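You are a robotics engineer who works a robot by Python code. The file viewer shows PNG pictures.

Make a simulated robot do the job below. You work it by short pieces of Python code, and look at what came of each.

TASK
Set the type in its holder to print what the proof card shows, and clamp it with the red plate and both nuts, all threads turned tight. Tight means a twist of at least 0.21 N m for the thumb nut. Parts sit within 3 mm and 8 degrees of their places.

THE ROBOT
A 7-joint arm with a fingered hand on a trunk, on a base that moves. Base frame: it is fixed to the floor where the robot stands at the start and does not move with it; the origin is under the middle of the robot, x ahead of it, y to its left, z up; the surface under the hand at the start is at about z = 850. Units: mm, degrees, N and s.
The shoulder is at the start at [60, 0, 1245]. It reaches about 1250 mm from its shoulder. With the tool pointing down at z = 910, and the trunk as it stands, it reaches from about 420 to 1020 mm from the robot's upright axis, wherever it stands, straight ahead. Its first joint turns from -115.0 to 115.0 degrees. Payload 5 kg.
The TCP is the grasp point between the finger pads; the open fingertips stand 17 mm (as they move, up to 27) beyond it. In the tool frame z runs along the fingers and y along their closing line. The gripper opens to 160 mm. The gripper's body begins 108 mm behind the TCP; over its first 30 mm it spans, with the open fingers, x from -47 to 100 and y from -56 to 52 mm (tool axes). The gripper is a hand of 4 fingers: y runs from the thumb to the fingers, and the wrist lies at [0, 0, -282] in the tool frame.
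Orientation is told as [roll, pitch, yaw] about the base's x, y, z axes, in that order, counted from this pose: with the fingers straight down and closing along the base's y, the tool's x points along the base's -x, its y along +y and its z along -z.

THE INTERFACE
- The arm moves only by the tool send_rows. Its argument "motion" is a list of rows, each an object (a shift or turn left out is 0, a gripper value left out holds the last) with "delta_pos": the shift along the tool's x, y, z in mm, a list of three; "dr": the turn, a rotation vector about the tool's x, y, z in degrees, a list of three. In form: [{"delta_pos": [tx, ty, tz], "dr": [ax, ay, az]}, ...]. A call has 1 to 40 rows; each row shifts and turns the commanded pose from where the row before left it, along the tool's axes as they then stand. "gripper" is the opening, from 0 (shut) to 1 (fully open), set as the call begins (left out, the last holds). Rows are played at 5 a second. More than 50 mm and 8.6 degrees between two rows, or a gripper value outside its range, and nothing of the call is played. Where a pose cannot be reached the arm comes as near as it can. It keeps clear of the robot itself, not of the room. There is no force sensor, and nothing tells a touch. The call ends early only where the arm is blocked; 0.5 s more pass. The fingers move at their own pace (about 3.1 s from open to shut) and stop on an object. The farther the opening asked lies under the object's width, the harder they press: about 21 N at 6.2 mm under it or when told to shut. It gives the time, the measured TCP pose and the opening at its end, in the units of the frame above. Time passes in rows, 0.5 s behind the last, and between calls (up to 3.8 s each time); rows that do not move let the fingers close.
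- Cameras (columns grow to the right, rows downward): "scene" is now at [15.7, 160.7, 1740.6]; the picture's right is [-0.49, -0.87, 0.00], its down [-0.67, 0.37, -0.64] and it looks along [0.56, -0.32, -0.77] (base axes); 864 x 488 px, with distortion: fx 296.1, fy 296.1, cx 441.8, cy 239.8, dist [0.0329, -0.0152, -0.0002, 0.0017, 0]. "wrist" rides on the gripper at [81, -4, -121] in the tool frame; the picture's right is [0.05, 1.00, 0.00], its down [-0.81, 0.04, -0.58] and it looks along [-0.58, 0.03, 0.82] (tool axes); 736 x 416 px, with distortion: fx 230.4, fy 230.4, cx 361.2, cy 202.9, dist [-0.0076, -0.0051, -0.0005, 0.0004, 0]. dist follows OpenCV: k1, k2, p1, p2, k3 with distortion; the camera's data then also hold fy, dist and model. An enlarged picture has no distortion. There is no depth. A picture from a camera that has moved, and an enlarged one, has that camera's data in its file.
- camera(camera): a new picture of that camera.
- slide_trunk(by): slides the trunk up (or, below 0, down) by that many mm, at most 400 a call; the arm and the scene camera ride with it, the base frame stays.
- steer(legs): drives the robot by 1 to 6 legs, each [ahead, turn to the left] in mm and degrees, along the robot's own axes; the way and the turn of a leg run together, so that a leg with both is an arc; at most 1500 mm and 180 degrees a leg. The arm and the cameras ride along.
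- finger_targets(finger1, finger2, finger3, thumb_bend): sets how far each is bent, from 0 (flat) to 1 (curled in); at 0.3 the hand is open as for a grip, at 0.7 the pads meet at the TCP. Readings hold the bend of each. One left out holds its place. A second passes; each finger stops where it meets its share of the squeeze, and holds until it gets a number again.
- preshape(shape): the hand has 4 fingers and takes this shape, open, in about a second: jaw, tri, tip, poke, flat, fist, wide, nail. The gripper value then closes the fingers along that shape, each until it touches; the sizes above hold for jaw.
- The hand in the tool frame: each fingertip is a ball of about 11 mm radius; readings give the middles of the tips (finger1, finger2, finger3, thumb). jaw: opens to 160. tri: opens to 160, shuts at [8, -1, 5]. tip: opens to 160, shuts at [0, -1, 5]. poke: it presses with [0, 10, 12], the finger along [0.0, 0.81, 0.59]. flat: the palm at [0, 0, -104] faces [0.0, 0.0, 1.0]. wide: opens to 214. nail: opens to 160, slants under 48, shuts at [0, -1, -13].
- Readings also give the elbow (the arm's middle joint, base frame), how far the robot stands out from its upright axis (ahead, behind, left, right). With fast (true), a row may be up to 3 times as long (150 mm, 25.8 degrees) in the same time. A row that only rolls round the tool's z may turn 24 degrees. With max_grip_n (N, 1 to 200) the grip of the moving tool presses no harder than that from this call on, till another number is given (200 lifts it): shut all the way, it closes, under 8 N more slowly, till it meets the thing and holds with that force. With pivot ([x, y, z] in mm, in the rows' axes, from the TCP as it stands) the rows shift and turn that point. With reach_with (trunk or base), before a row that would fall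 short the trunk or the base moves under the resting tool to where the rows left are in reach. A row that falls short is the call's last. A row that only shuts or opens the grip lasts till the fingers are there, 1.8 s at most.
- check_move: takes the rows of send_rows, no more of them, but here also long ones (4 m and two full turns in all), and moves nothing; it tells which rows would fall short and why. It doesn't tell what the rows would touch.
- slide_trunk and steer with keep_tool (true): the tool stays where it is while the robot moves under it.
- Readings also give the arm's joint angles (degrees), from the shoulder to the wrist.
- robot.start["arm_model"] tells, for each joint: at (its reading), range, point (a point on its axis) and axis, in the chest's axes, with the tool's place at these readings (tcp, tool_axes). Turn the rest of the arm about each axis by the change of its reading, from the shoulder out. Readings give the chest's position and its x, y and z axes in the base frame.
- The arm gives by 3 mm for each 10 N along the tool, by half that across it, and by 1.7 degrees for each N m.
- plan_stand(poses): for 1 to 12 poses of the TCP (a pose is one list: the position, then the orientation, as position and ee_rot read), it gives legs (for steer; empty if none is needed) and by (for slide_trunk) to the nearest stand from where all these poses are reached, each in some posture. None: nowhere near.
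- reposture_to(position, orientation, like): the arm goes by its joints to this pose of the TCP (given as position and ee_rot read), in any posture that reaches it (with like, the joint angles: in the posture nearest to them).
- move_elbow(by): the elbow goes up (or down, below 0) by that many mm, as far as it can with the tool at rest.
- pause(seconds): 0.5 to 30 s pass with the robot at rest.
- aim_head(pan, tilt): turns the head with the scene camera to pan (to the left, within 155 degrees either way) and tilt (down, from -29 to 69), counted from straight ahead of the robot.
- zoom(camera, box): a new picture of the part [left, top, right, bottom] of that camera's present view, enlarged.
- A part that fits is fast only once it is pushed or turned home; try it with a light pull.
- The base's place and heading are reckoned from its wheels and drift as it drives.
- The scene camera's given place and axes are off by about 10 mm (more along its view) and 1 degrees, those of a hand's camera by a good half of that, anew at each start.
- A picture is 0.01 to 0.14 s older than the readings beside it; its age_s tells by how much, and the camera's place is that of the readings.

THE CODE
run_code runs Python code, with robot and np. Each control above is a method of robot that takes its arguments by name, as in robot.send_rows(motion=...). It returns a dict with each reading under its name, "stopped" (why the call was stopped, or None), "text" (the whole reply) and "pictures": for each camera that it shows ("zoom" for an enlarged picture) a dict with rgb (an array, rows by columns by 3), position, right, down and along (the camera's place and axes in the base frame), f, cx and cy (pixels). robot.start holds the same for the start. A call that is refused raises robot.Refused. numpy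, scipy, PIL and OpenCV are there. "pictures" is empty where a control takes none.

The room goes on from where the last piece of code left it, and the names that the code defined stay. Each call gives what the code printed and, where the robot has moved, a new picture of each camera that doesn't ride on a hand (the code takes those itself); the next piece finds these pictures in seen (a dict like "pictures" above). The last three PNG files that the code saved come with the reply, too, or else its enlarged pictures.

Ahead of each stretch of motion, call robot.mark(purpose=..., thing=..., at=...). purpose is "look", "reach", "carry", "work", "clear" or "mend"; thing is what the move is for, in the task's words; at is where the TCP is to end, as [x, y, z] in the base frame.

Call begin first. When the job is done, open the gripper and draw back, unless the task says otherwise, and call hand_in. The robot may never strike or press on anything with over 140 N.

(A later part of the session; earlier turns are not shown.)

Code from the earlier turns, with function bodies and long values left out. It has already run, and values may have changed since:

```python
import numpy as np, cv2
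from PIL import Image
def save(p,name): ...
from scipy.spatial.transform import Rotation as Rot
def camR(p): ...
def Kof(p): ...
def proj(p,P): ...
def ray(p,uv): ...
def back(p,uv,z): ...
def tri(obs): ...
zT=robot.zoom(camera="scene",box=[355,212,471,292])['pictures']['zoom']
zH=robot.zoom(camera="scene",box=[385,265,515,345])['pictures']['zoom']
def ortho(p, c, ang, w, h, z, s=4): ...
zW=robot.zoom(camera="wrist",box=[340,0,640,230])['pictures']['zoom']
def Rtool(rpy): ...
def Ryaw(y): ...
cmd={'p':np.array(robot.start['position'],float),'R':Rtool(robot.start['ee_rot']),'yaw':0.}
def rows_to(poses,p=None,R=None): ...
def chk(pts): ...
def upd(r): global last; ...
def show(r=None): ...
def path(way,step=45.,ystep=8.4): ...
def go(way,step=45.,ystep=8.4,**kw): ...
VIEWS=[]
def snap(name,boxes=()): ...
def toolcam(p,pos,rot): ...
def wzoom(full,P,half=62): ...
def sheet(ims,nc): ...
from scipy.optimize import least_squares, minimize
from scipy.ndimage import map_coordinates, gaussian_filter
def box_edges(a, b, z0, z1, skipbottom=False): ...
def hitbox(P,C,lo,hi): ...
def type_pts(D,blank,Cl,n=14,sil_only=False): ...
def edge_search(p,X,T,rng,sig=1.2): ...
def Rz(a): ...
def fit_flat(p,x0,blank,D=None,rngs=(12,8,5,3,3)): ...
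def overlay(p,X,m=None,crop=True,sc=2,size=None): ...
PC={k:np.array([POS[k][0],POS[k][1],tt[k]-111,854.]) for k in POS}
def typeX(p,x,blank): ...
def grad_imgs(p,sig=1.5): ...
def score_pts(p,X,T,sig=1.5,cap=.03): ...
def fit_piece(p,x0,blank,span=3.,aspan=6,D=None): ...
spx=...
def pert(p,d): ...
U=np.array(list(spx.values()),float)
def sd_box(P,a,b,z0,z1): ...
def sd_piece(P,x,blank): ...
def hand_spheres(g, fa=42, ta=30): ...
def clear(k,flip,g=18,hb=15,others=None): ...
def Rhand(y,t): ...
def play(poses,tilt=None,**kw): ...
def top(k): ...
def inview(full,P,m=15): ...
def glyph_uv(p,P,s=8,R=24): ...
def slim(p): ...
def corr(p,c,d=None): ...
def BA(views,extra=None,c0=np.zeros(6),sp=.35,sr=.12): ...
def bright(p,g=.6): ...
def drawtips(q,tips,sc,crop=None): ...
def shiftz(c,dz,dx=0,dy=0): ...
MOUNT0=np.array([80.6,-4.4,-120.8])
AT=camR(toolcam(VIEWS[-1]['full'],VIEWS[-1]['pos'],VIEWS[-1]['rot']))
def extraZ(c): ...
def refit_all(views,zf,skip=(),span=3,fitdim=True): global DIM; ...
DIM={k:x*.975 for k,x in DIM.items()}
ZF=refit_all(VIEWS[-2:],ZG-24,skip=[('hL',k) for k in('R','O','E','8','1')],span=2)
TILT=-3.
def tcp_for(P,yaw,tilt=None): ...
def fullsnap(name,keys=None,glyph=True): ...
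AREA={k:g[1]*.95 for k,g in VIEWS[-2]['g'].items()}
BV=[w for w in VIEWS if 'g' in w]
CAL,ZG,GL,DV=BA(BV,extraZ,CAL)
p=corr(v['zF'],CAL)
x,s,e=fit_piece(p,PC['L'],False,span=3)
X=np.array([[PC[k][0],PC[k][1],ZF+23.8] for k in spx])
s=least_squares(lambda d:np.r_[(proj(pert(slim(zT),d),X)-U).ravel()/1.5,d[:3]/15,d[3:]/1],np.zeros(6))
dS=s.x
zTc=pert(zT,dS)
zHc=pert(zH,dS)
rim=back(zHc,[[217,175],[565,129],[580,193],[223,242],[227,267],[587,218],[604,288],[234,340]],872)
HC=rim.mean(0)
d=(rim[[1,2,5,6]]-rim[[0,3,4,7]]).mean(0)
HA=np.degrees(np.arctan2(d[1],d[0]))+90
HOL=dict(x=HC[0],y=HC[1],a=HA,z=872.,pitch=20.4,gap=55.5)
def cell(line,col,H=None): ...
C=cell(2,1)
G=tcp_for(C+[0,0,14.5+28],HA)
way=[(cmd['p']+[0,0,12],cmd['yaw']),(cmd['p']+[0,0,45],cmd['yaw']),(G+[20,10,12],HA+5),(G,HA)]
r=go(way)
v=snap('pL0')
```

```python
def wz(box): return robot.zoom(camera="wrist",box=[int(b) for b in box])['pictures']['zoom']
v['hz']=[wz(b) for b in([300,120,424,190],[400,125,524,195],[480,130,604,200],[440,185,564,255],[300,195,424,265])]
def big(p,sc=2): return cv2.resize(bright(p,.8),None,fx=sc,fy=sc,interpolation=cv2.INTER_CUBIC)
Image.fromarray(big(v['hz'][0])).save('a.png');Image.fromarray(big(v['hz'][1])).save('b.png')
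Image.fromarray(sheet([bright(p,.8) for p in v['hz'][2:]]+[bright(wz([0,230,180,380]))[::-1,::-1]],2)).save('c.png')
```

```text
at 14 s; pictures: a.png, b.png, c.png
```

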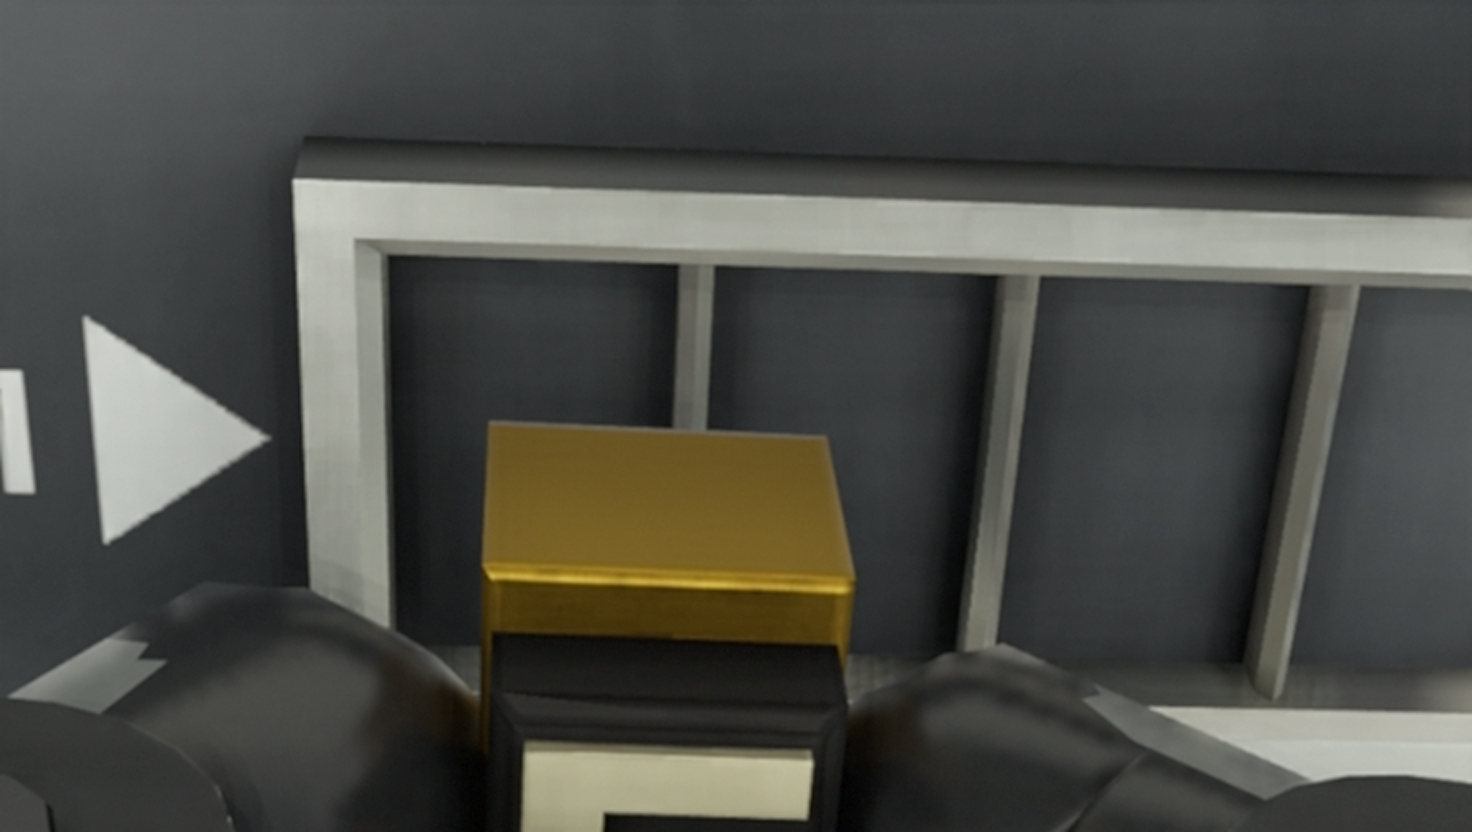

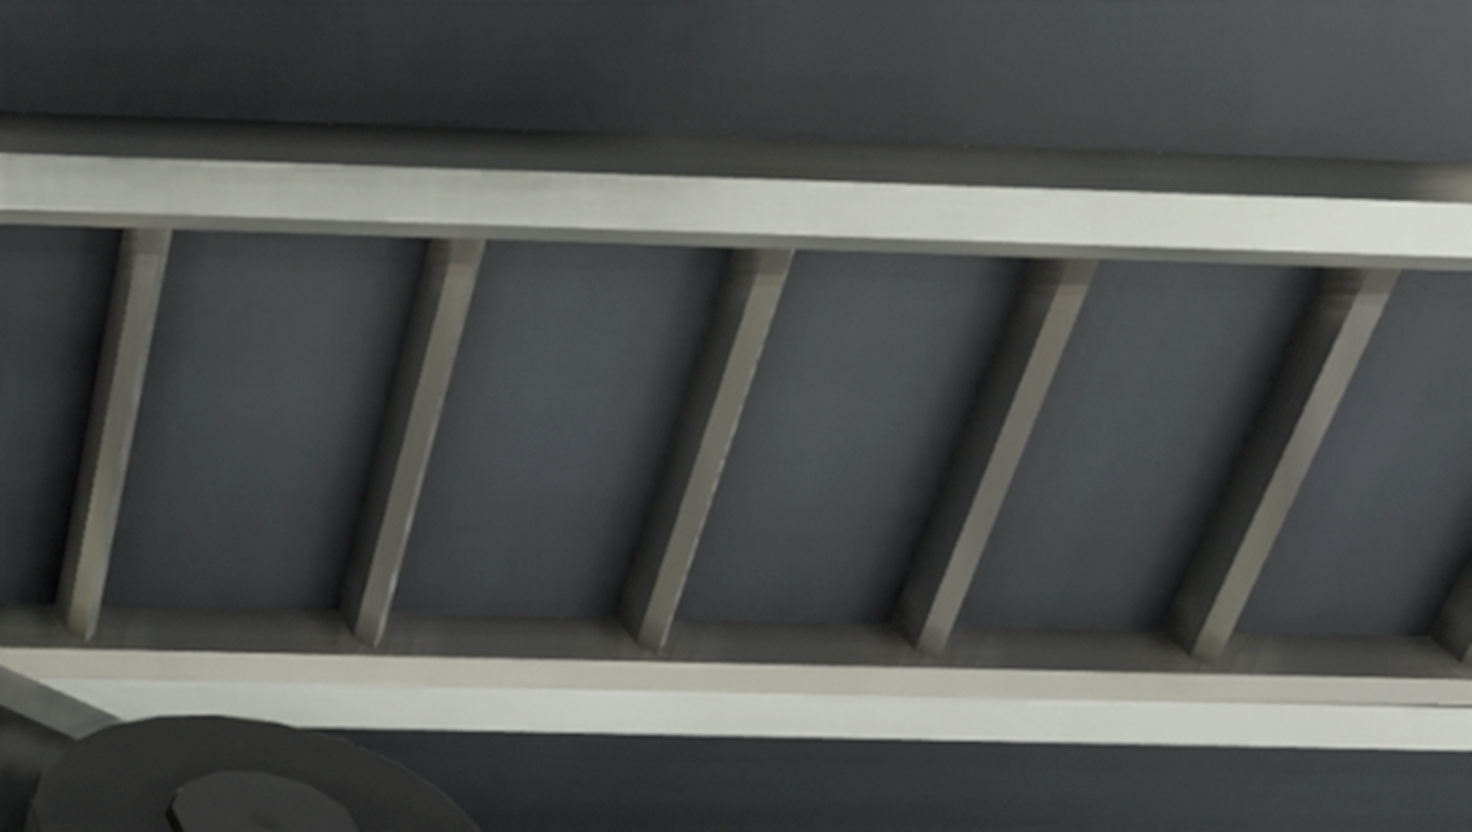

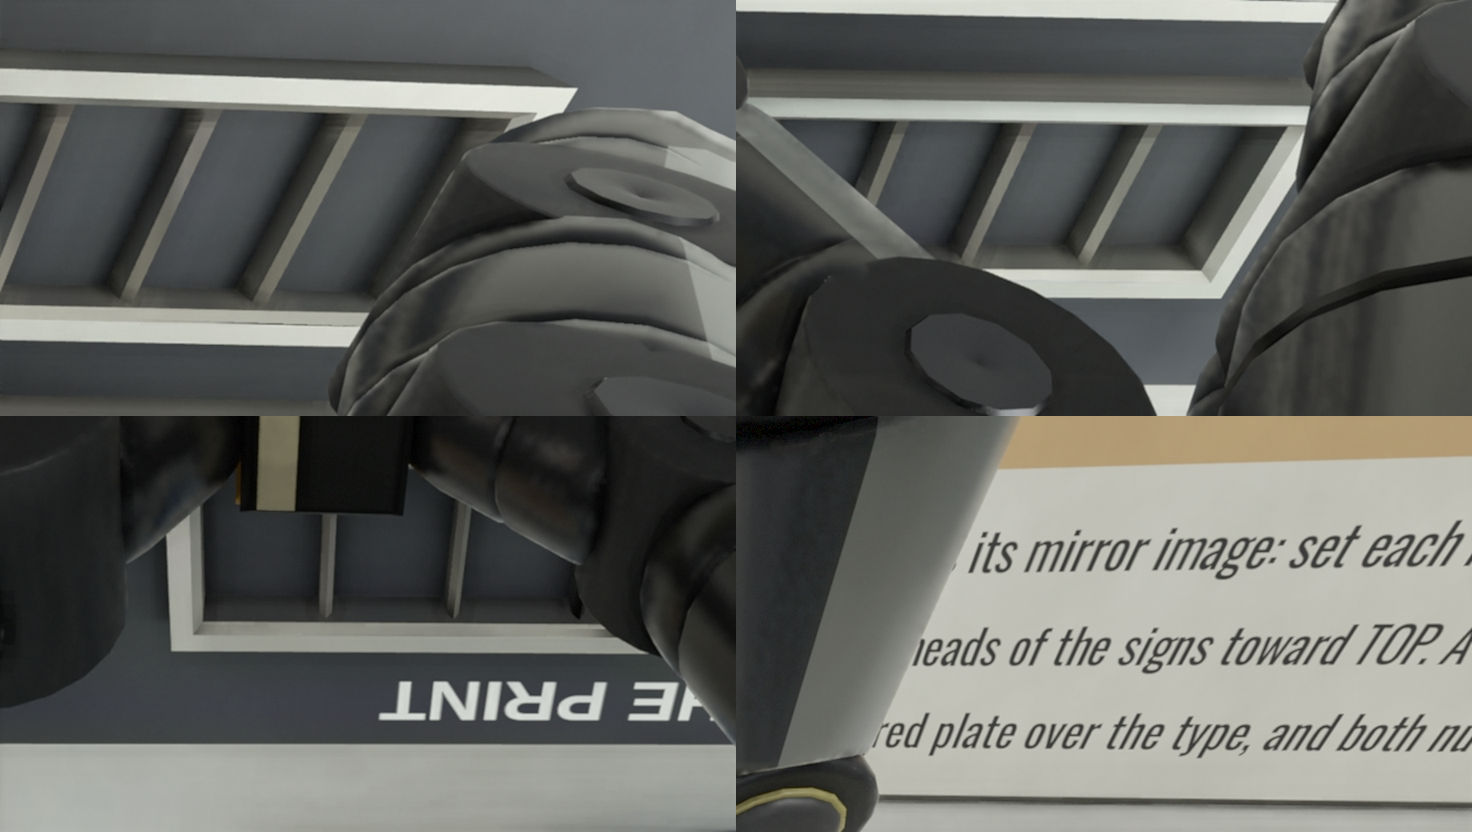

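```python
hz=[corr(p,CAL) for p in v['hz']]
wL=[w for w in VIEWS if w['name']=='hL'][0]
Image.fromarray(cv2.resize(bright(wL['full'],.8)[0:130,440:680],None,fx=6,fy=6,interpolation=cv2.INTER_CUBIC)).save('a.png')
# corner code: (line, su (+1 far), sv (+1 left), kind)
def hcorner(q,line,su,sv,kind):
    x,y,a,z,A,B,gap,hr,ia,ib,ch=q
    loc={'o':[su*B,sv*A,0],'b':[su*B,sv*A,-hr],'i':[su*ib,sv*ia,-ch]}[kind]
    return np.array([x,y,z])+Rz(a)@(np.array(loc)+[(1.5-line)*gap,0,0])
OB=[(hz[0],(146.3,88.8),(2,-1,-1,'o'),1),(hz[0],(193.3,127.3),(2,-1,-1,'i'),1),(hz[0],(151.3,68.3),(2,-1,-1,'b'),1),
    (hz[2],(577,89),(2,-1,1,'o'),1.5),(hz[2],(533,67),(2,-1,1,'b'),2),(hz[3],(484,298),(1,1,1,'o'),1),(hz[3],(467,270),(1,1,1,'i'),1.5),
    (hz[4],(172,235),(1,1,-1,'o'),1),(hz[4],(205,205),(1,1,-1,'i'),1),
    (corr(zW,CAL),(446,113),(1,1,1,'o'),2),(corr(zW,CAL),(485,62),(1,-1,1,'o'),2),(corr(zW,CAL),(503,39),(2,1,1,'o'),2),
    (corr(wL['full'],CAL),(492.5,23.5),(1,1,1,'o'),1)]
SO=[((217,175),(1,1,1)),((565,129),(1,1,-1)),((580,193),(1,-1,-1)),((223,242),(1,-1,1)),((227,267),(2,1,1)),((587,218),(2,1,-1)),((604,288),(2,-1,-1)),((234,340),(2,-1,1))]
def f(x):
    q=x[:11];o=[(proj(p,hcorner(q,*c))[0]-u)/s for p,u,c,s in OB]
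    zh=pert(slim(zH),x[11:17]);zt=pert(slim(zT),x[11:17])
    o+=[(proj(zh,hcorner(q,*c,'o'))[0]-u)/1. for u,c in SO]
    o+=[(proj(zt,X)-U).ravel()/1.5,x[11:14]/15,x[14:17],[(q[10]-2)/.3]]
    return np.concatenate(o)
s=least_squares(f,np.r_[HC[0],HC[1],HA,872,96.8,20.5,55.5,7,91,15.3,2,dS]);HQ=s.x[:11];dS=s.x[11:];print(HQ,dS);print(np.sqrt(np.diag(np.linalg.inv(s.jac.T@s.jac)))[:11]);print(s.fun[:42].round(1))
```

```text
[ 410.88 -103.05  -21.15  872.79   98.32   20.55   56.31    7.59   93.01   15.38    1.54] [ 10.53 -30.19  23.31   0.57   1.2   -0.13]
[0.2  0.08 0.04 0.27 0.16 0.15 0.3  0.28 0.17 0.18 0.17]
[ 0.8  0.4 -0.5  0.   0.8  0.4  0.3 -1.4 -0.1 -0.1  2.  -0.5 -1.4 -0.5  0.  -0.3 -0.2 -0.2 -0.2 -1.1  0.5 -2.3 -0.3 -1.7 -5.  -1.5  0.  -2.   1.4
 -0.9  1.9  0.3  0.7 -1.5 -0.7 -0.6  0.9  0.3  0.6  0.2 -0.5 -1. ]
at 14 s; pictures: a.png
```

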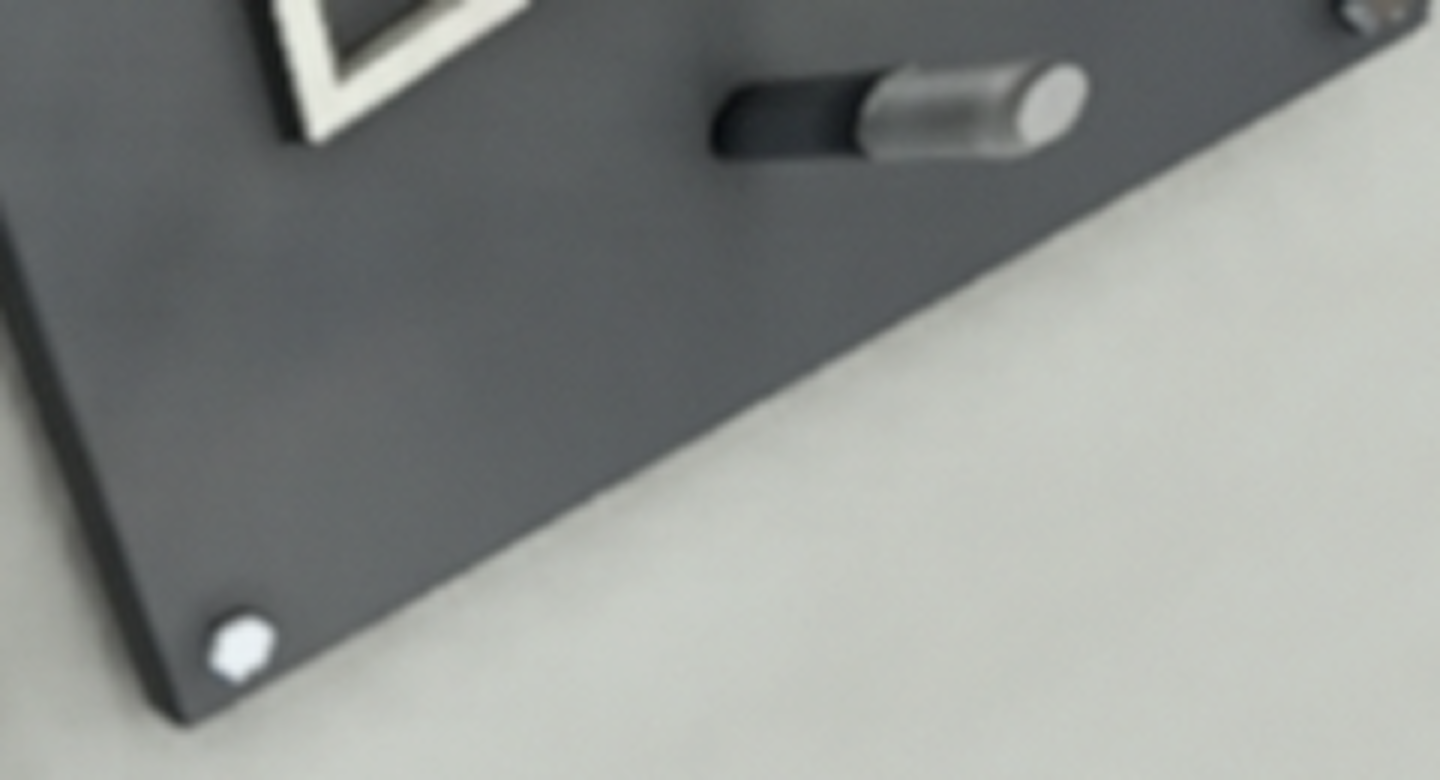

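```python
v=VIEWS[-1];fc=corr(v['full'],CAL)
v['zz']={k:wzoom(fc,top(k)) for k in('3','D','T','G')};v['g']={}
for k in v['zz']:
    g=glyph_uv(corr(v['zz'][k],CAL),top(k));print(k,g and g[1]/AREA[k])
    if g and k in('3','D','G'): v['g'][k]=g
v['h']=[(v['hz'][i],u,c,s) for i,u,c,s in[(0,(146.3,88.8),(2,-1,-1,'o'),1),(0,(193.3,127.3),(2,-1,-1,'i'),1),(0,(151.3,68.3),(2,-1,-1,'b'),1),(2,(577,89),(2,-1,1,'o'),1.5),(2,(533,67),(2,-1,1,'b'),2),(3,(484,298),(1,1,1,'o'),1),(3,(467,270),(1,1,1,'i'),1.5),(4,(172,235),(1,1,-1,'o'),1),(4,(205,205),(1,1,-1,'i'),1)]]
wL['h']=[(wL['full'],(440+317/6-.5,145/6-.5),(1,1,1,'o'),.5)]
w0={'name':'w0','zz':{},'g':{},'h':[(zW,(446,113),(1,1,1,'o'),1),(zW,(485,62),(1,-1,1,'o'),1),(zW,(503,39),(2,1,1,'o'),1)]}
for k in('3','D','7','L','G','T','2b','4','P','F','8','5'):
    g=glyph_uv(corr(zW,CAL),top(k))
    if g: w0['g'][k]=g;w0['zz'][k]=zW
sg={}
for k in PC:
    if k[0]!='b':
        g=glyph_uv(zTc,top(k))
        if g: sg[k]=g[0]
print(list(w0['g']),list(sg))
def BA2(views,sp=.35,sr=.12,scene=True):
    global CAL,HQ,dS,ZG,GL
    ks=sorted({k for w in views for k in w['g']}|set(sg)); nv=len(views);o0=24+6*nv
    x0=np.r_[CAL,ZG,HQ,dS,np.zeros(6*nv),np.concatenate([GL.get(k,PC[k][:2]) for k in ks])]
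    pre=[]
    for w in views:
        ob=[(w['zz'][k],g[0],.8) for k,g in w['g'].items()]+[(p,u,s) for p,u,c,s in w.get('h',[])]
        A=camR(ob[0][0]);n=np.array([(lambda r:r[:2]/r[2])(A@ray(p,u)[0]) for p,u,s in ob])
        pre.append(({'position':ob[0][0]['position'],'right':A[0],'down':A[1],'along':A[2],'f':1.,'cx':0,'cy':0},n,np.array([s/p['f'] for p,u,s in ob])[:,None]))
    def f(x,det=False):
        o=[x[:3]/5,x[3:6]/.6,extraZ(x[:6]),[(x[17]-2)/.3]];Xg={k:np.r_[x[o0+2*i:o0+2+2*i],x[6]] for i,k in enumerate(ks)}
        for j,w in enumerate(views):
            d=x[24+6*j:30+6*j];o+=[d[:3]/sp,d[3:]/sr]
            P=[Xg[k] for k in w['g']]+[hcorner(x[7:18],*c) for _,_,c,_ in w.get('h',[])]
            e=(proj(corr(pre[j][0],x[:6],d),P)-pre[j][1])/pre[j][2];o.append(e.ravel())
            if det: print(w['name'],d,'rms',np.sqrt((e**2).mean()).round(2),'max',abs(e).max().round(1))
        o+=[x[18:21]/15,x[21:24]/1.2]
        if scene:
            e1=(proj(pert(slim(zT),x[18:24]),[Xg[k] for k in sg])-np.array(list(sg.values()))).ravel()/.7
            e2=(proj(pert(slim(zH),x[18:24]),[hcorner(x[7:18],*c,'o') for u,c in SO])-np.array([u for u,c in SO])).ravel()/1.
            o+=[e1,e2]
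            if det: print('scene',np.sqrt((e1**2).mean()).round(2),e2.round(1))
        return np.concatenate(o)
    s=least_squares(f,x0,loss='soft_l1',f_scale=2);sd=np.sqrt(np.diag(np.linalg.inv(s.jac.T@s.jac)));f(s.x,True)
    CAL,ZG,HQ,dS=s.x[:6],s.x[6],s.x[7:18],s.x[18:24];GL={k:s.x[o0+2*i:o0+2+2*i] for i,k in enumerate(ks)}
    for j,w in enumerate(views): w['d']=s.x[24+6*j:30+6*j]
    print('cal',CAL,sd[:6],'mount',MOUNT0+AT.T@CAL[:3],'ZG',ZG.round(2));print('HQ',HQ,sd[7:11]);print('dS',dS)
BV=[w0]+[w for w in VIEWS if 'g' in w]
BA2(BV)
```

```text
3 1.0183693587555
D 1.0734725611731422
T 1.0785187725012857
G 1.0113115181184227
['3', 'D', '7', 'L', 'G', 'T', '2b', '4', 'P', 'F', '8', '5'] ['3', 'D', '7', 'L', 'R', 'O', 'G', 'E', '2a', 'K', 'T', '2b', '4', '8', 'P', 'F', 'C', '1', '5']
w0 [-0.01  0.07  0.05  0.08  0.01  0.07] rms 0.29 max 0.9
v1b [-0.01 -0.1   0.15 -0.1  -0.01 -0.03] rms 0.2 max 0.5
hL [-0.09 -0.27 -0.01 -0.    0.1   0.06] rms 0.22 max 0.7
gL [ 0.07  0.27  0.16 -0.02 -0.03  0.03] rms 0.24 max 0.5
pL0 [ 0.04  0.04 -0.4  -0.03 -0.01 -0.11] rms 0.62 max 2.3
scene 0.25 [-1.3  0.  -0.7 -0.3  0.7 -0.4  0.  -0.4 -1.   1.1  0.2  0.1  0.8 -1.2 -0.1 -0.2]
cal [ 4.47  2.12  6.15  0.09  0.13 -0.79] [0.64 0.58 0.41 0.08 0.13 0.13] mount [  75.54    0.32 -117.  ] ZG 882.48
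HQ [ 409.02 -101.39  -20.45  873.86   97.41   20.28   56.13    7.41   92.11   15.08    1.52] [0.66 0.61 0.15 0.5 ]
dS [ -1.92 -15.84   5.24  -0.45   0.27  -0.08]
at 14 s; pictures: 142_zoom.png, 143_zoom.png, 144_zoom.png
```

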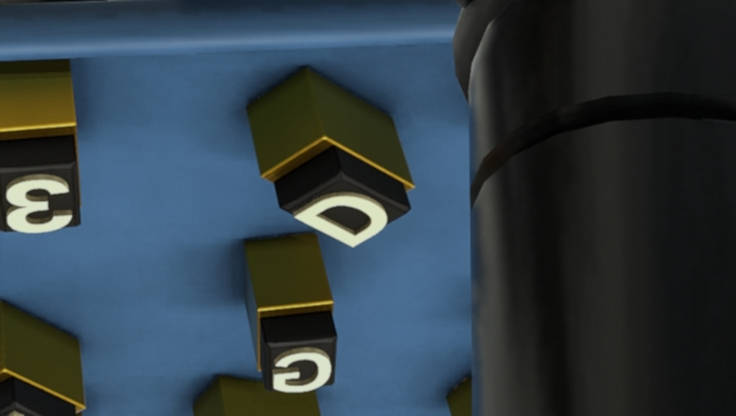

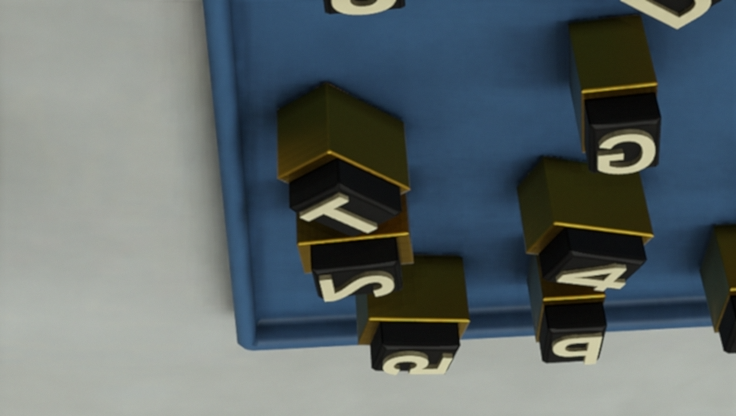

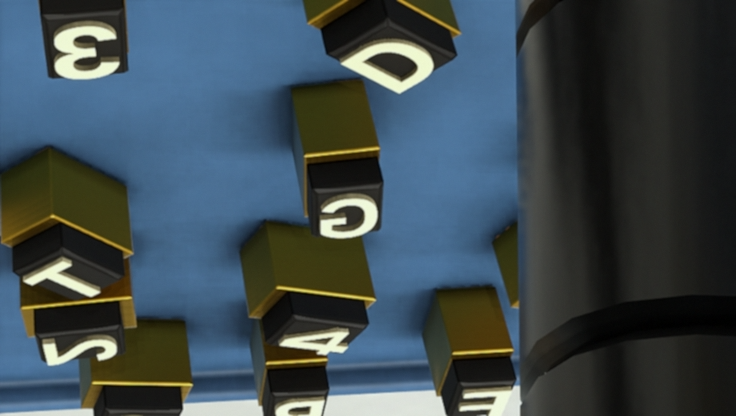

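```python
def cam(w,p): return corr(p,CAL,w.get('d'))
HOL=dict(x=HQ[0],y=HQ[1],a=HQ[2],z=HQ[3],pitch=20.67,gap=HQ[6])
def toH(P): return (np.atleast_2d(P)-[HOL['x'],HOL['y'],HOL['z']])@Rz(HOL['a'])
v=VIEWS[-1]
print(toH(back(cam(v,v['hz'][0]),[[692/2,350/2],[1265/2+4,692/2]],HOL['z']-3.5)))
print(toH(back(cam(v,v['hz'][1]),np.array([[87,640],[375,645],[660,650],[937,653],[1210,658]])/2,HOL['z']-2.5)))
vs=[w for w in VIEWS if w['name'] in('v1b','hL')]
ZF=refit_all(vs,ZF,skip=[('hL',k) for k in('R','O','E','8','1')],span=3)
zTc=pert(zT,dS);PC['1'],s_,e=fit_piece(zTc,np.r_[PC['1'][:3],ZF],False,span=4);print(PC['1'],s_)
def fit6(p,R,t,blank,prior=(2.,4.),rngs=(10,6,4,3),excl=None):
    """6-dof fit of a held piece; t = bottom centre"""
    R0_,t0=R.copy(),t.copy();c=np.array([0,0,14.]);x=np.zeros(6)
    def pose(x):
        Rn=R0_@Rot.from_rotvec(x[3:],degrees=True).as_matrix();return Rn,t0+R0_@(c+x[:3])-Rn@c
    for rng in rngs:
        R,t=pose(x);P,T,vis=type_pts(DIM,blank,R.T@(p['position']-t),n=20)
        if excl is not None: vis&=~excl(P@R.T+t)
        P=P[vis];T=T[vis];m,nn,ok=edge_search(p,P@R.T+t,T@R.T,rng)
        def f(x):
            R,t=pose(x);return np.r_[((proj(p,P@R.T+t)-m)*nn).sum(1)[ok]/2.,x[:3]/prior[0],x[3:]/prior[1]]
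        s=least_squares(f,x,loss='cauchy',f_scale=max(.5,rng/8));x=s.x
    R,t=pose(x);return R,t,np.median(abs(s.fun[:-6]))*2,P@R.T+t
def campose(p): return camR(p).T,p['position']
def relpose(p,R,t): A=camR(p);return A@R,A@(t-p['position'])
def abspose(p,Rt): A=camR(p);return A.T@Rt[0],A.T@Rt[1]+p['position']
eul=lambda R:Rot.from_matrix(R).as_euler('xyz',degrees=True)
for nm in('gL','cL'):
    w=[w for w in VIEWS if w['name']==nm][0];p=cam(w,w['zF']);x,s_,e=fit_piece(p,PC['L'],False,span=3)
    R,t,e,Xp=fit6(p,Rz(x[2]),x[[0,1,3]],False);print(nm,x,eul(R),t,e)
REL=relpose(p,R,t)
p=cam(v,v['zF']);R,t=abspose(p,REL);print('carried',eul(R),t)
R,t,e,Xp=fit6(p,R,t,False);print(eul(R),t,e);Image.fromarray(overlay(p,Xp)).save('a.png')
print('in holder frame',toH(t)-toH(cell(2,1)))
```

```text
[[-36.75 -72.83  -3.5 ]
 [-12.76 -30.9   -3.5 ]]
[[-12.78 -31.01  -2.5 ]
 [-12.89 -10.3   -2.5 ]
 [-13.    10.48  -2.5 ]
 [-13.26  30.89  -2.5 ]
 [-13.35  51.33  -2.5 ]]
{'L': 29.71, 'W': 17.77, 'H': 17.17, 'l': 22.84, 'w': 16.83, 'H2': 23.06} 857.2947589190502 0.41526845764601483 33
{'L': 29.72, 'W': 17.79, 'H': 17.15, 'l': 22.84, 'w': 16.82, 'H2': 23.08} 857.2770192674855 0.40994905454995456 33
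[ 782.68 -100.38 -143.47  857.28] 0.9941728852159043
gL [617.48 -52.66  33.83 857.28] [ 0.15 -0.45 33.9 ] [617.44 -52.63 857.59] 0.44930891382151805
cL [618.31 -54.36  32.99 857.28] [-0.05 -0.71 32.95] [618.59 -54.19 857.13] 0.6602541219270892
carried [  0.07  -0.73 -21.54] [ 354.26 -162.24  901.39]
[ -0.46   0.5  -21.5 ] [ 353.86 -162.34  901.18] 0.5982312639682588
in holder frame [[-2.32  6.3  27.32]]
at 14 s; pictures: a.png
```

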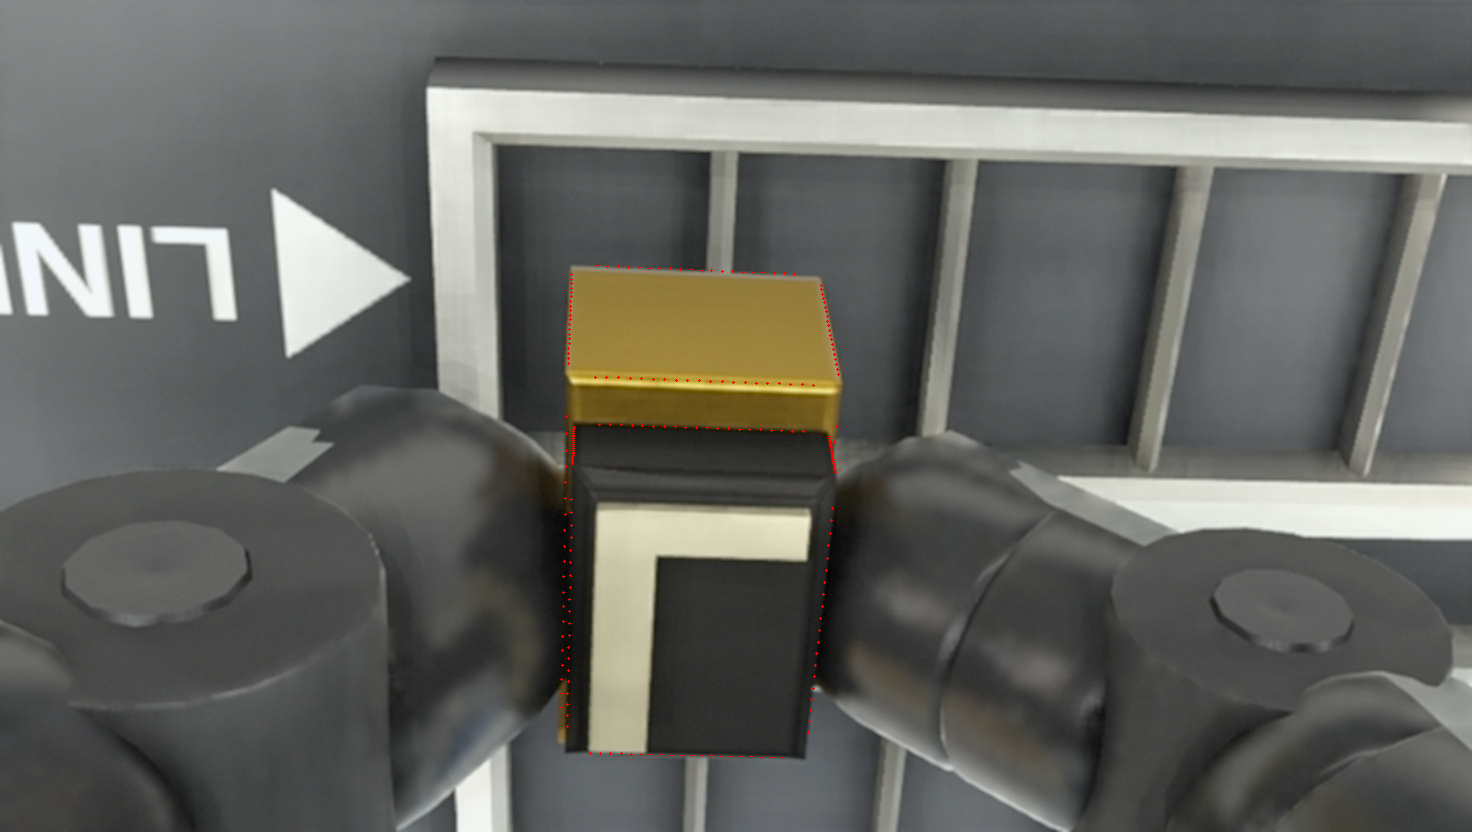

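```python
HOL['pitch']=20.6
SET={}   # (line,col)->key
def hand_caps(w):
    t=w['tips'];f,th=t[1],t[3]
    C=[(f,f+[0,21,-19],14),(f+[0,21,-19],[0,f[1]*.4+48,-52],15),([0,f[1]*.4+48,-52],[0,35,-115],16),
       (th,th+[0,-18,-22],17),(th+[0,-18,-22],[0,th[1]*.4-52,-55],18),([0,th[1]*.4-52,-55],[0,-30,-115],20)]
    for o in(t[0],t[2]): C.append((o,[o[0],45,-110],16))
    R=Rtool(w['rot']);return [(w['pos']+R@np.array(a,float),w['pos']+R@np.array(b,float),r) for a,b,r in C]
def hidden_by_hand(w,C,X):
    D=X-C;Ln=np.linalg.norm(D,axis=1);D=D/Ln[:,None];h=np.zeros(len(X),bool)
    for a,b,r in hand_caps(w):
        for s in np.linspace(0,1,8):
            q=a+(b-a)*s-C;t=np.clip(D@q,0,Ln);h|=np.linalg.norm(q-D*t[:,None],axis=1)<r
    return h
def hidden_by_piece(C,X,R,t,blank=False,m=1.):
    return hitbox((X-t)@R,R.T@(C-t),np.array([-15-m,-9-m,-m]),np.array([15+m,9+m,(17.5 if blank else 24.5)+m]))
def holder_edges(C):
    Cl=toH(C)[0];A,B=HQ[4],HQ[5];P=[];T=[];N=[]
    for line in(1,2):
        u0=(1.5-line)*HOL['gap']
        for s in(-1,1):
            for vv in np.arange(-A+2,A-1,3.): P.append([u0+s*B,vv,0]);T.append([0,1,0]);N.append([s,0,0])
            for uu in np.arange(-B+2,B-1,1.5): P.append([u0+uu,s*A,0]);T.append([1,0,0]);N.append([0,s,0])
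        for j in range(8):
            vv=(j-3.5)*HOL['pitch'];s=np.sign(vv-Cl[1]);sl=abs(vv-Cl[1])/Cl[2]
            if sl>.9: continue
            for uu in np.arange(-10,10.1,2.):
                P.append([u0+uu,vv+s*.95,-3.8] if sl<.63 else [u0+uu,vv,-2.3]);T.append([1,0,0]);N.append([0,s,0])
    R=Rz(HOL['a']);return np.array(P)@R.T+[HOL['x'],HOL['y'],HOL['z']],np.array(T)@R.T,np.array(N)@R.T
def fit_holder(w,held=None,near=None,draw=None,rad=110):
    fc=corr(w['full'],CAL);C=fc['position'];X,T,N=holder_edges(C)
    ok=~hidden_by_hand(w,C,X)&((X-C)@fc['along']>60)
    if near is not None: ok&=np.linalg.norm((X-near)[:,:2],axis=1)<rad
    if held is not None: ok&=~hidden_by_piece(C,X,*held)
    for (l,c),k in SET.items(): ok&=~hidden_by_piece(C,X,Rz(HOL['a']),cell(l,c)-[0,0,7.4],k[0]=='b')
    uv=proj(fc,X);ok&=(uv[:,0]>8)&(uv[:,0]<728)&(uv[:,1]>8)&(uv[:,1]<408)
    X,T,N,uv=X[ok],T[ok],N[ok],uv[ok]
    if 'tiles' not in w:
        w['tiles']=[];rem=np.ones(len(X),bool)
        while rem.sum()>5 and len(w['tiles'])<6:
            cand=np.c_[np.clip(uv[rem][:,0],100,636),np.clip(uv[rem][:,1],57,359)]
            cnt=[(rem&(abs(uv-c)<[92,49]).all(1)).sum() for c in cand];c=cand[int(np.argmax(cnt))]
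            w['tiles'].append(wz([c[0]-100,c[1]-56.5,c[0]+100,c[1]+56.5]));rem&=~(abs(uv-c)<[92,49]).all(1)
    d=np.zeros(6)
    for rng in(8,4,2.5):
        obs=[];used=np.zeros(len(X),bool)
        for p in w['tiles']:
            if '_l' not in p: p['_l']=gaussian_filter((p['rgb'].mean(2)/255.)**.6,1.)
            q=corr(p,CAL,d);u=proj(q,X);i=~used&(u[:,0]>12)&(u[:,0]<724)&(u[:,1]>12)&(u[:,1]<404);used|=i
            if not i.any(): continue
            u=u[i];t=proj(q,X[i]+T[i]*.3)-u;t/=np.linalg.norm(t,axis=1)[:,None];nn=np.c_[-t[:,1],t[:,0]]
            nn*=np.sign(((proj(q,X[i]+N[i]*.3)-u)*nn).sum(1))[:,None]
            s=np.arange(-rng-1,rng+1.01,.5);pr=0
            for o in(-2,0,2):
                Q=u[:,None]+nn[:,None]*s[None,:,None]+o*t[:,None];pr=pr+map_coordinates(p['_l'],[Q[...,1],Q[...,0]],order=1)/3
            g=pr[:,:-2]-pr[:,2:];ss=s[1:-1];j=g.argmax(1);k=np.arange(len(j));good=(j>0)&(j<len(ss)-1)&(g[k,j]>.018);j=np.clip(j,1,len(ss)-2)
            a,b,c=g[k,j-1],g[k,j],g[k,j+1];off=ss[j]+.5*np.clip(.5*(a-c)/np.minimum(a-2*b+c,-1e-9),-1,1)
            obs.append((slim(p),X[i][good],(u+nn*off[:,None])[good],nn[good]))
        f=lambda d:np.concatenate([((proj(corr(p,CAL,d),Xo)-m)*nn).sum(1)/1.5 for p,Xo,m,nn in obs])
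        s=least_squares(lambda d:np.r_[np.sign(f(d))*np.sqrt(np.log1p((f(d)*6/rng)**2))*rng/6*1.5,d[:3]/.5,d[3:]/.13],d);d=s.x
    w['d']=d;e=f(d)*1.5
    if draw: Image.fromarray(sheet([overlay(corr(p,CAL,d),o[1] if len(o[1]) else X[:1],sc=1) for p,o in zip(w['tiles'],obs)],2)).save(draw)
    return d,len(e),np.median(abs(e))
print(fit_holder(v,(R,t),cell(2,1),'b.png',rad=200))
def measure_held(k,line,col,name,draw=True):
    global REL
    w=snap(name);w['zF']=wz([290,140,430,219]);p=corr(w['zF'],CAL);R,t=abspose(p,REL)
    R,t,e,Xp=fit6(p,R,t,k[0]=='b');REL=relpose(p,R,t)
    d,n,eh=fit_holder(w,(R,t),cell(line,col),'h.png' if draw=='h' else None)
    p=cam(w,w['zF']);R,t=abspose(p,REL);o=(toH(t)-toH(cell(line,col)))[0];a=eul(Rz(-HOL['a'])@R);a[2]=(a[2]+90)%180-90
    print(name,'off',o,'ang',a,'e',round(e,2),'| d',d,n,round(eh,2),'| pos-cmd',w['pos']-cmd['p'])
    if draw:
        Xc=cell(line,col)+np.array([[su*15.1,sv*9.35,-2] for su in(-1,1) for sv in np.linspace(-1,1,12)]+[[su*15.1,sv*9.35,-3.8] for sv in(-1,1) for su in np.linspace(-1,1,20)])@Rz(HOL['a']).T
        w['im']=overlay(p,np.array(abspose(p,relpose(corr(w['zF'],CAL),np.eye(3),np.zeros(3)))[0]@Xp.T).T+abspose(p,relpose(corr(w['zF'],CAL),np.eye(3),np.zeros(3)))[1],proj(p,Xc),sc=1)
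        Image.fromarray(w['im']).save('a.png')
    return t,o,a
def corrected(t,o,a,h):
    """TCP command that puts the piece's foot h above the rim top, centred"""
    dy=-a[2];tgt=t-Rz(HOL['a'])@(o-[0,0,h])
    return tgt+Rz(dy)@(cmd['p']-t),cmd['yaw']+dy
REL=relpose(p,R,t)
p=cam(v,v['zF']);R,t=abspose(p,REL);o=(toH(t)-toH(cell(2,1)))[0];a=eul(Rz(-HOL['a'])@R);print(o,a)
G,Y=corrected(t,o,a,3)
r=go([(G+[0,0,8],Y),(G,Y)]);show()
t,o,a=measure_held('L',2,1,'pL1')
```

```text
(array([ 0.01,  0.43, -0.87, -0.11, -0.11, -0.11]), 265, np.float64(0.30757174072557325))
[-2.19  6.27 27.02] [-0.5   0.38 -1.06]
t 14.9 pos [354.7, -168.7, 897.1] rot [2.9, 0.0, -20.3] w 123.4 stopped None | cmd [ 354.44 -169.44  895.67] -20.27
pL1 off [ 0.16 -0.02  3.88] ang [0.77 0.45 0.33] e 0.76 | d [-0.96  0.36  1.08 -0.06 -0.03 -0.03] 170 0.22 | pos-cmd [0.26 0.74 1.43]
at 15 s; pictures: scene, b.png, a.png
```

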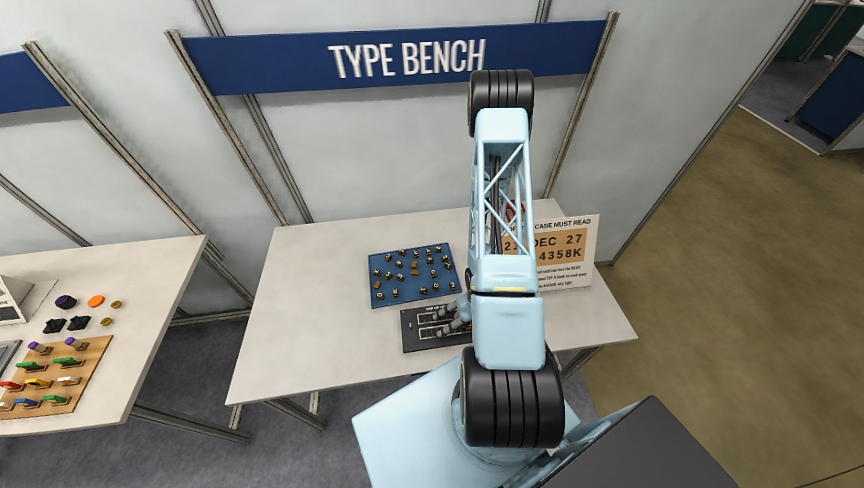

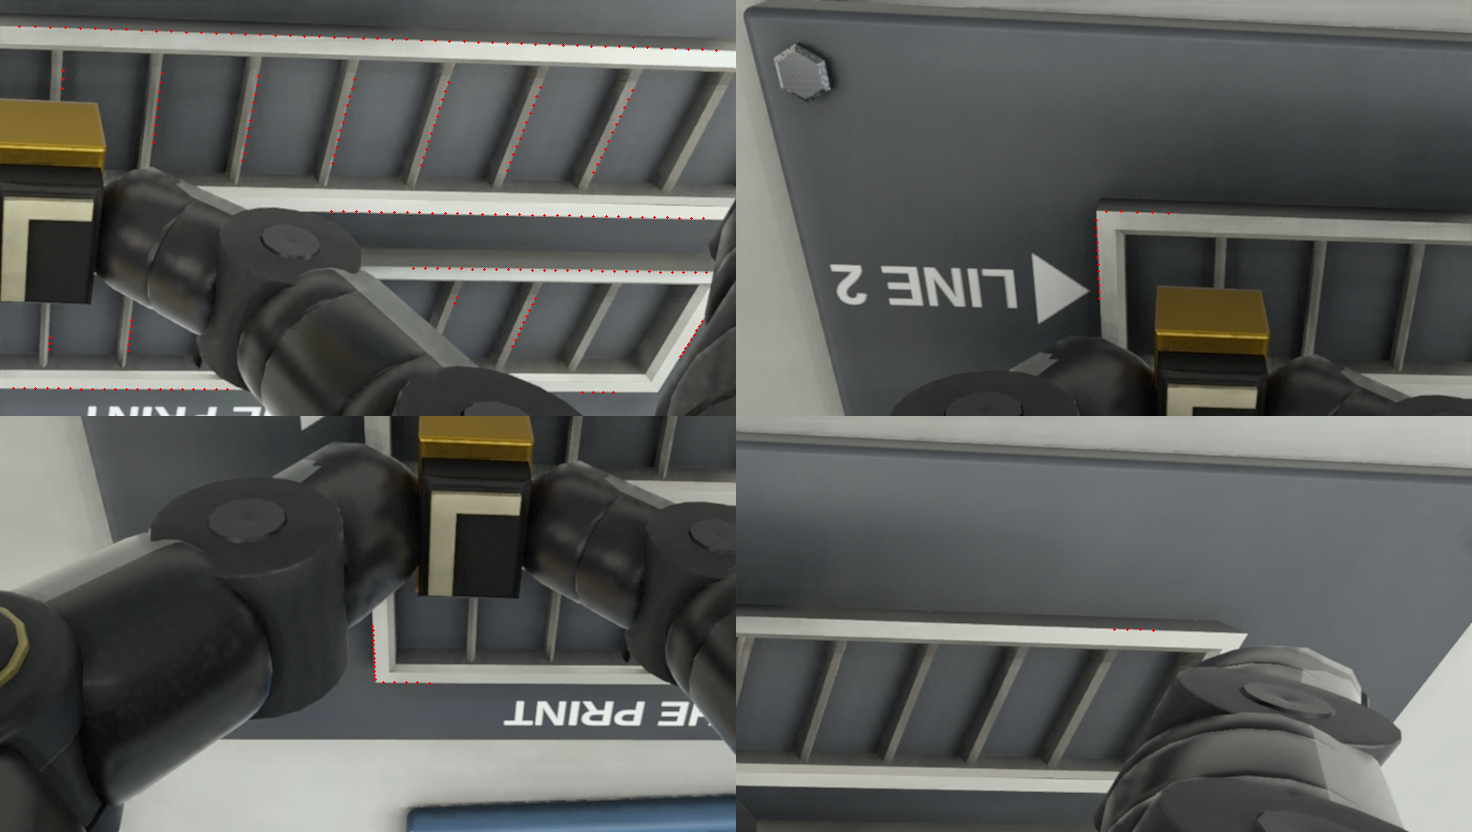

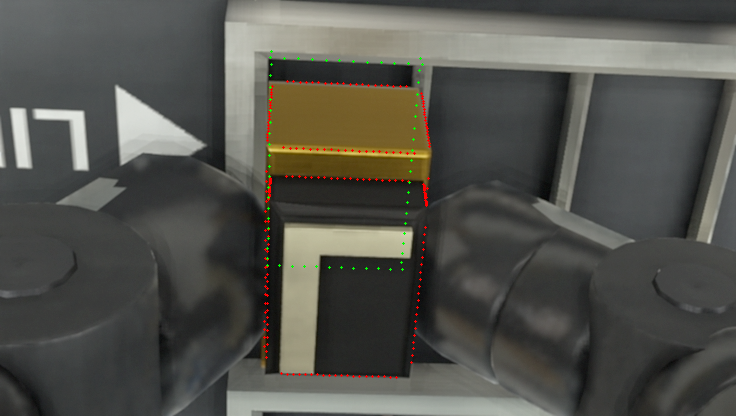

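```python
G,Y=corrected(t,o,a,-4.8)
r=go([(G,Y)],step=5);show();print(r['fingertips'])
t,o,a=measure_held('L',2,1,'pL2')
```

```text
t 15.9 pos [353.8, -169.5, 887.2] rot [2.9, 0.0, -20.9] w 123.4 stopped None | cmd [ 354.3  -169.37  886.99] -20.6
[[29.8, 116.5, -7.0], [-0.3, 17.0, 5.0], [-29.9, 122.4, -11.1], [0.2, -18.1, 3.9]]
pL2 off [ 0.47  0.16 -4.72] ang [ 0.59 -1.57 -0.31] e 0.79 | d [-0.46  0.87  0.82 -0.06 -0.04  0.07] 178 0.25 | pos-cmd [-0.5  -0.13  0.21]
at 16 s; pictures: scene, a.png
```

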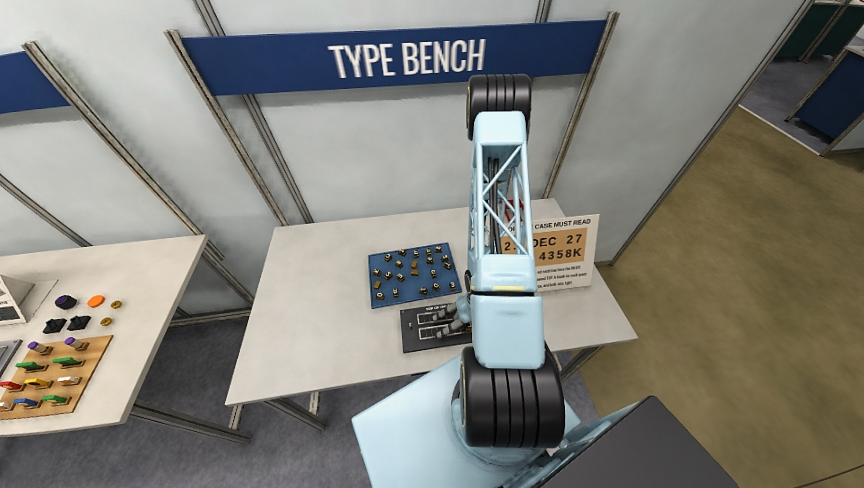

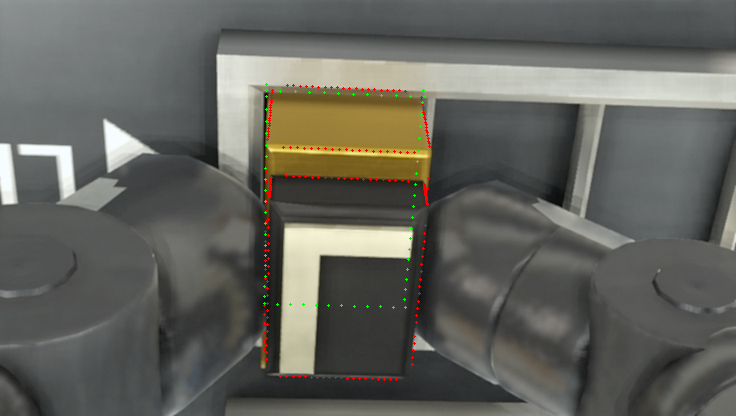

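```python
robot.mark(purpose="clear",thing="type L",at=(cmd['p']+[0,0,35]).tolist())
r=upd(robot.finger_targets(finger1=0,finger3=0,finger2=0.63,thumb_bend=0.63)); show(); print(r['fingertips'],r['bend'])
def check_seat(k,line,col,name):
    w=snap(name);w['zF']=wz([290,130,430,209]);C=cell(line,col)-[0,0,7.4];R=Rz(HOL['a'])
    d,n,eh=fit_holder(w,(R,C),C);p=cam(w,w['zF'])
    R,t,e,Xp=fit6(p,R,C,k[0]=='b',prior=(1.5,3),excl=lambda X:toH(X)[:,2]<0.5)
    print(name,'seat off',(toH(t)-toH(C))[0],'ang',eul(Rz(-HOL['a'])@R),'e',round(e,2),'| d',d,n)
    w['im']=overlay(p,Xp,sc=1);Image.fromarray(w['im']).save('s.png')
check_seat('L',2,1,'sL'); SET[(2,1)]='L'; TAKEN={'L'}
def clear2(k,yaw,g,hb=14.5,off=(0,0),outer=(118,-8),lim=3):
    """hand at yaw over piece k; g = half opening"""
    x=PC[k];G=tcp_for([x[0]+off[0],x[1]+off[1],ZF+hb],yaw);R=Rhand(yaw,TILT);out=[];t=np.linspace(0,30,11)[:,None]
    fa=np.radians(30+(41-(g+10))*.85);ta=np.radians(22+(45-(g+12))*.65)
    S={'finger':(np.array([0,g+10,6.3])+t*[0,np.sin(fa),-np.cos(fa)],11),'thumb':(np.array([0,-g-12,3.8])+t*[0,-np.sin(ta),-np.cos(ta)],11.5),
       'outer':(np.concatenate([np.array([s*30,outer[0],outer[1]])+t*[0,-.6,-.8] for s in(-1,1)]),11)}
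    for n,(P,r_) in S.items():
        Pw=P@R.T+G
        for o in PC:
            if o==k or o in TAKEN: continue
            d=sd_piece(Pw,PC[o],o[0]=='b').min()-r_
            if d<lim: out.append((n,o,round(float(d),1)))
    return out
for k in PC:
    if k in TAKEN or k in 'RGPF': continue
    h=PC[k][2];print(k,round(h),'narrow',clear2(k,h,13.5),'| narrow flipped',clear2(k,h+180,13.5),'| long',clear2(k,h-90,18.5),'| long flipped',clear2(k,h+90,18.5))
```

```text
t 17.1 pos [353.8, -169.6, 887.5] rot [2.9, 0.0, -20.9] w 136.8 stopped None | cmd [ 354.3  -169.37  886.99] -20.6
[[29.6, 121.5, -12.0], [0.5, 23.5, 5.8], [-29.8, 126.0, -15.5], [0.4, -26.0, 3.5]] [0.03, 0.63, 0.0, 0.63]
sL seat off [-10.05   0.68   3.77] ang [ 3.18 20.48  2.14] e 0.38 | d [-0.51  0.85  0.69 -0.03 -0.02  0.  ] 180
3 166 narrow [] | narrow flipped [('outer', '7', 1.4)] | long [] | long flipped []
D 31 narrow [] | narrow flipped [('outer', 'T', 1.3)] | long [] | long flipped []
7 45 narrow [] | narrow flipped [] | long [('outer', 'R', -0.5), ('outer', 'E', -1.1)] | long flipped []
O 52 narrow [] | narrow flipped [('outer', 'K', 0.8)] | long [] | long flipped []
E 23 narrow [] | narrow flipped [('outer', 'F', -0.8)] | long [('finger', '2a', -2.2), ('outer', 'C', -1.1)] | long flipped [('thumb', '2a', -2.7), ('outer', '7', 0.9)]
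2a 109 narrow [('thumb', 'K', -1.4)] | narrow flipped [('finger', 'K', -1.3)] | long [('finger', 'b3', -4.1)] | long flipped [('thumb', 'b3', -4.4), ('outer', '1', -0.8)]
K 41 narrow [] | narrow flipped [] | long [('thumb', '2a', -7.5)] | long flipped [('finger', '2a', -7.3)]
T -154 narrow [] | narrow flipped [('outer', 'D', -1.1)] | long [('thumb', '2b', -3.9)] | long flipped [('finger', '2b', -3.4), ('outer', 'P', 0.1)]
2b 79 narrow [('finger', 'T', -13.4), ('thumb', '5', -1.6)] | narrow flipped [('finger', '5', -2.4), ('thumb', 'T', -13.6)] | long [('finger', '4', 1.7)] | long flipped [('thumb', '4', 2.0)]
4 -128 narrow [('finger', 'P', -5.5)] | narrow flipped [('thumb', 'P', -5.2), ('outer', 'D', -0.1)] | long [] | long flipped [('outer', '8', -0.9), ('outer', '1', -1.1)]
8 26 narrow [] | narrow flipped [] | long [('finger', 'C', 0.4)] | long flipped [('thumb', 'C', 0.7)]
b1 53 narrow [('thumb', 'b2', -10.1)] | narrow flipped [('finger', 'b2', -9.6), ('outer', 'P', -1.1)] | long [('outer', '2a', -0.1)] | long flipped []
b2 -40 narrow [('outer', 'C', -0.5)] | narrow flipped [] | long [('finger', 'F', -4.4), ('thumb', 'b1', -12.0)] | long flipped [('finger', 'b1', -11.6), ('thumb', 'F', -4.4)]
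b3 -45 narrow [] | narrow flipped [] | long [('finger', 'K', 3.0), ('outer', '8', -0.3)] | long flipped [('thumb', '2a', 3.0), ('thumb', 'K', 2.7)]
C -65 narrow [('thumb', '8', 1.2)] | narrow flipped [('finger', '8', 0.2), ('outer', 'E', 2.0)] | long [] | long flipped []
1 -143 narrow [] | narrow flipped [('outer', 'K', 1.6)] | long [] | long flipped []
5 63 narrow [('outer', 'G', -1.1)] | narrow flipped [] | long [('finger', 'P', -10.0)] | long flipped [('thumb', 'P', -10.0)]
at 17 s; pictures: scene, s.png
```

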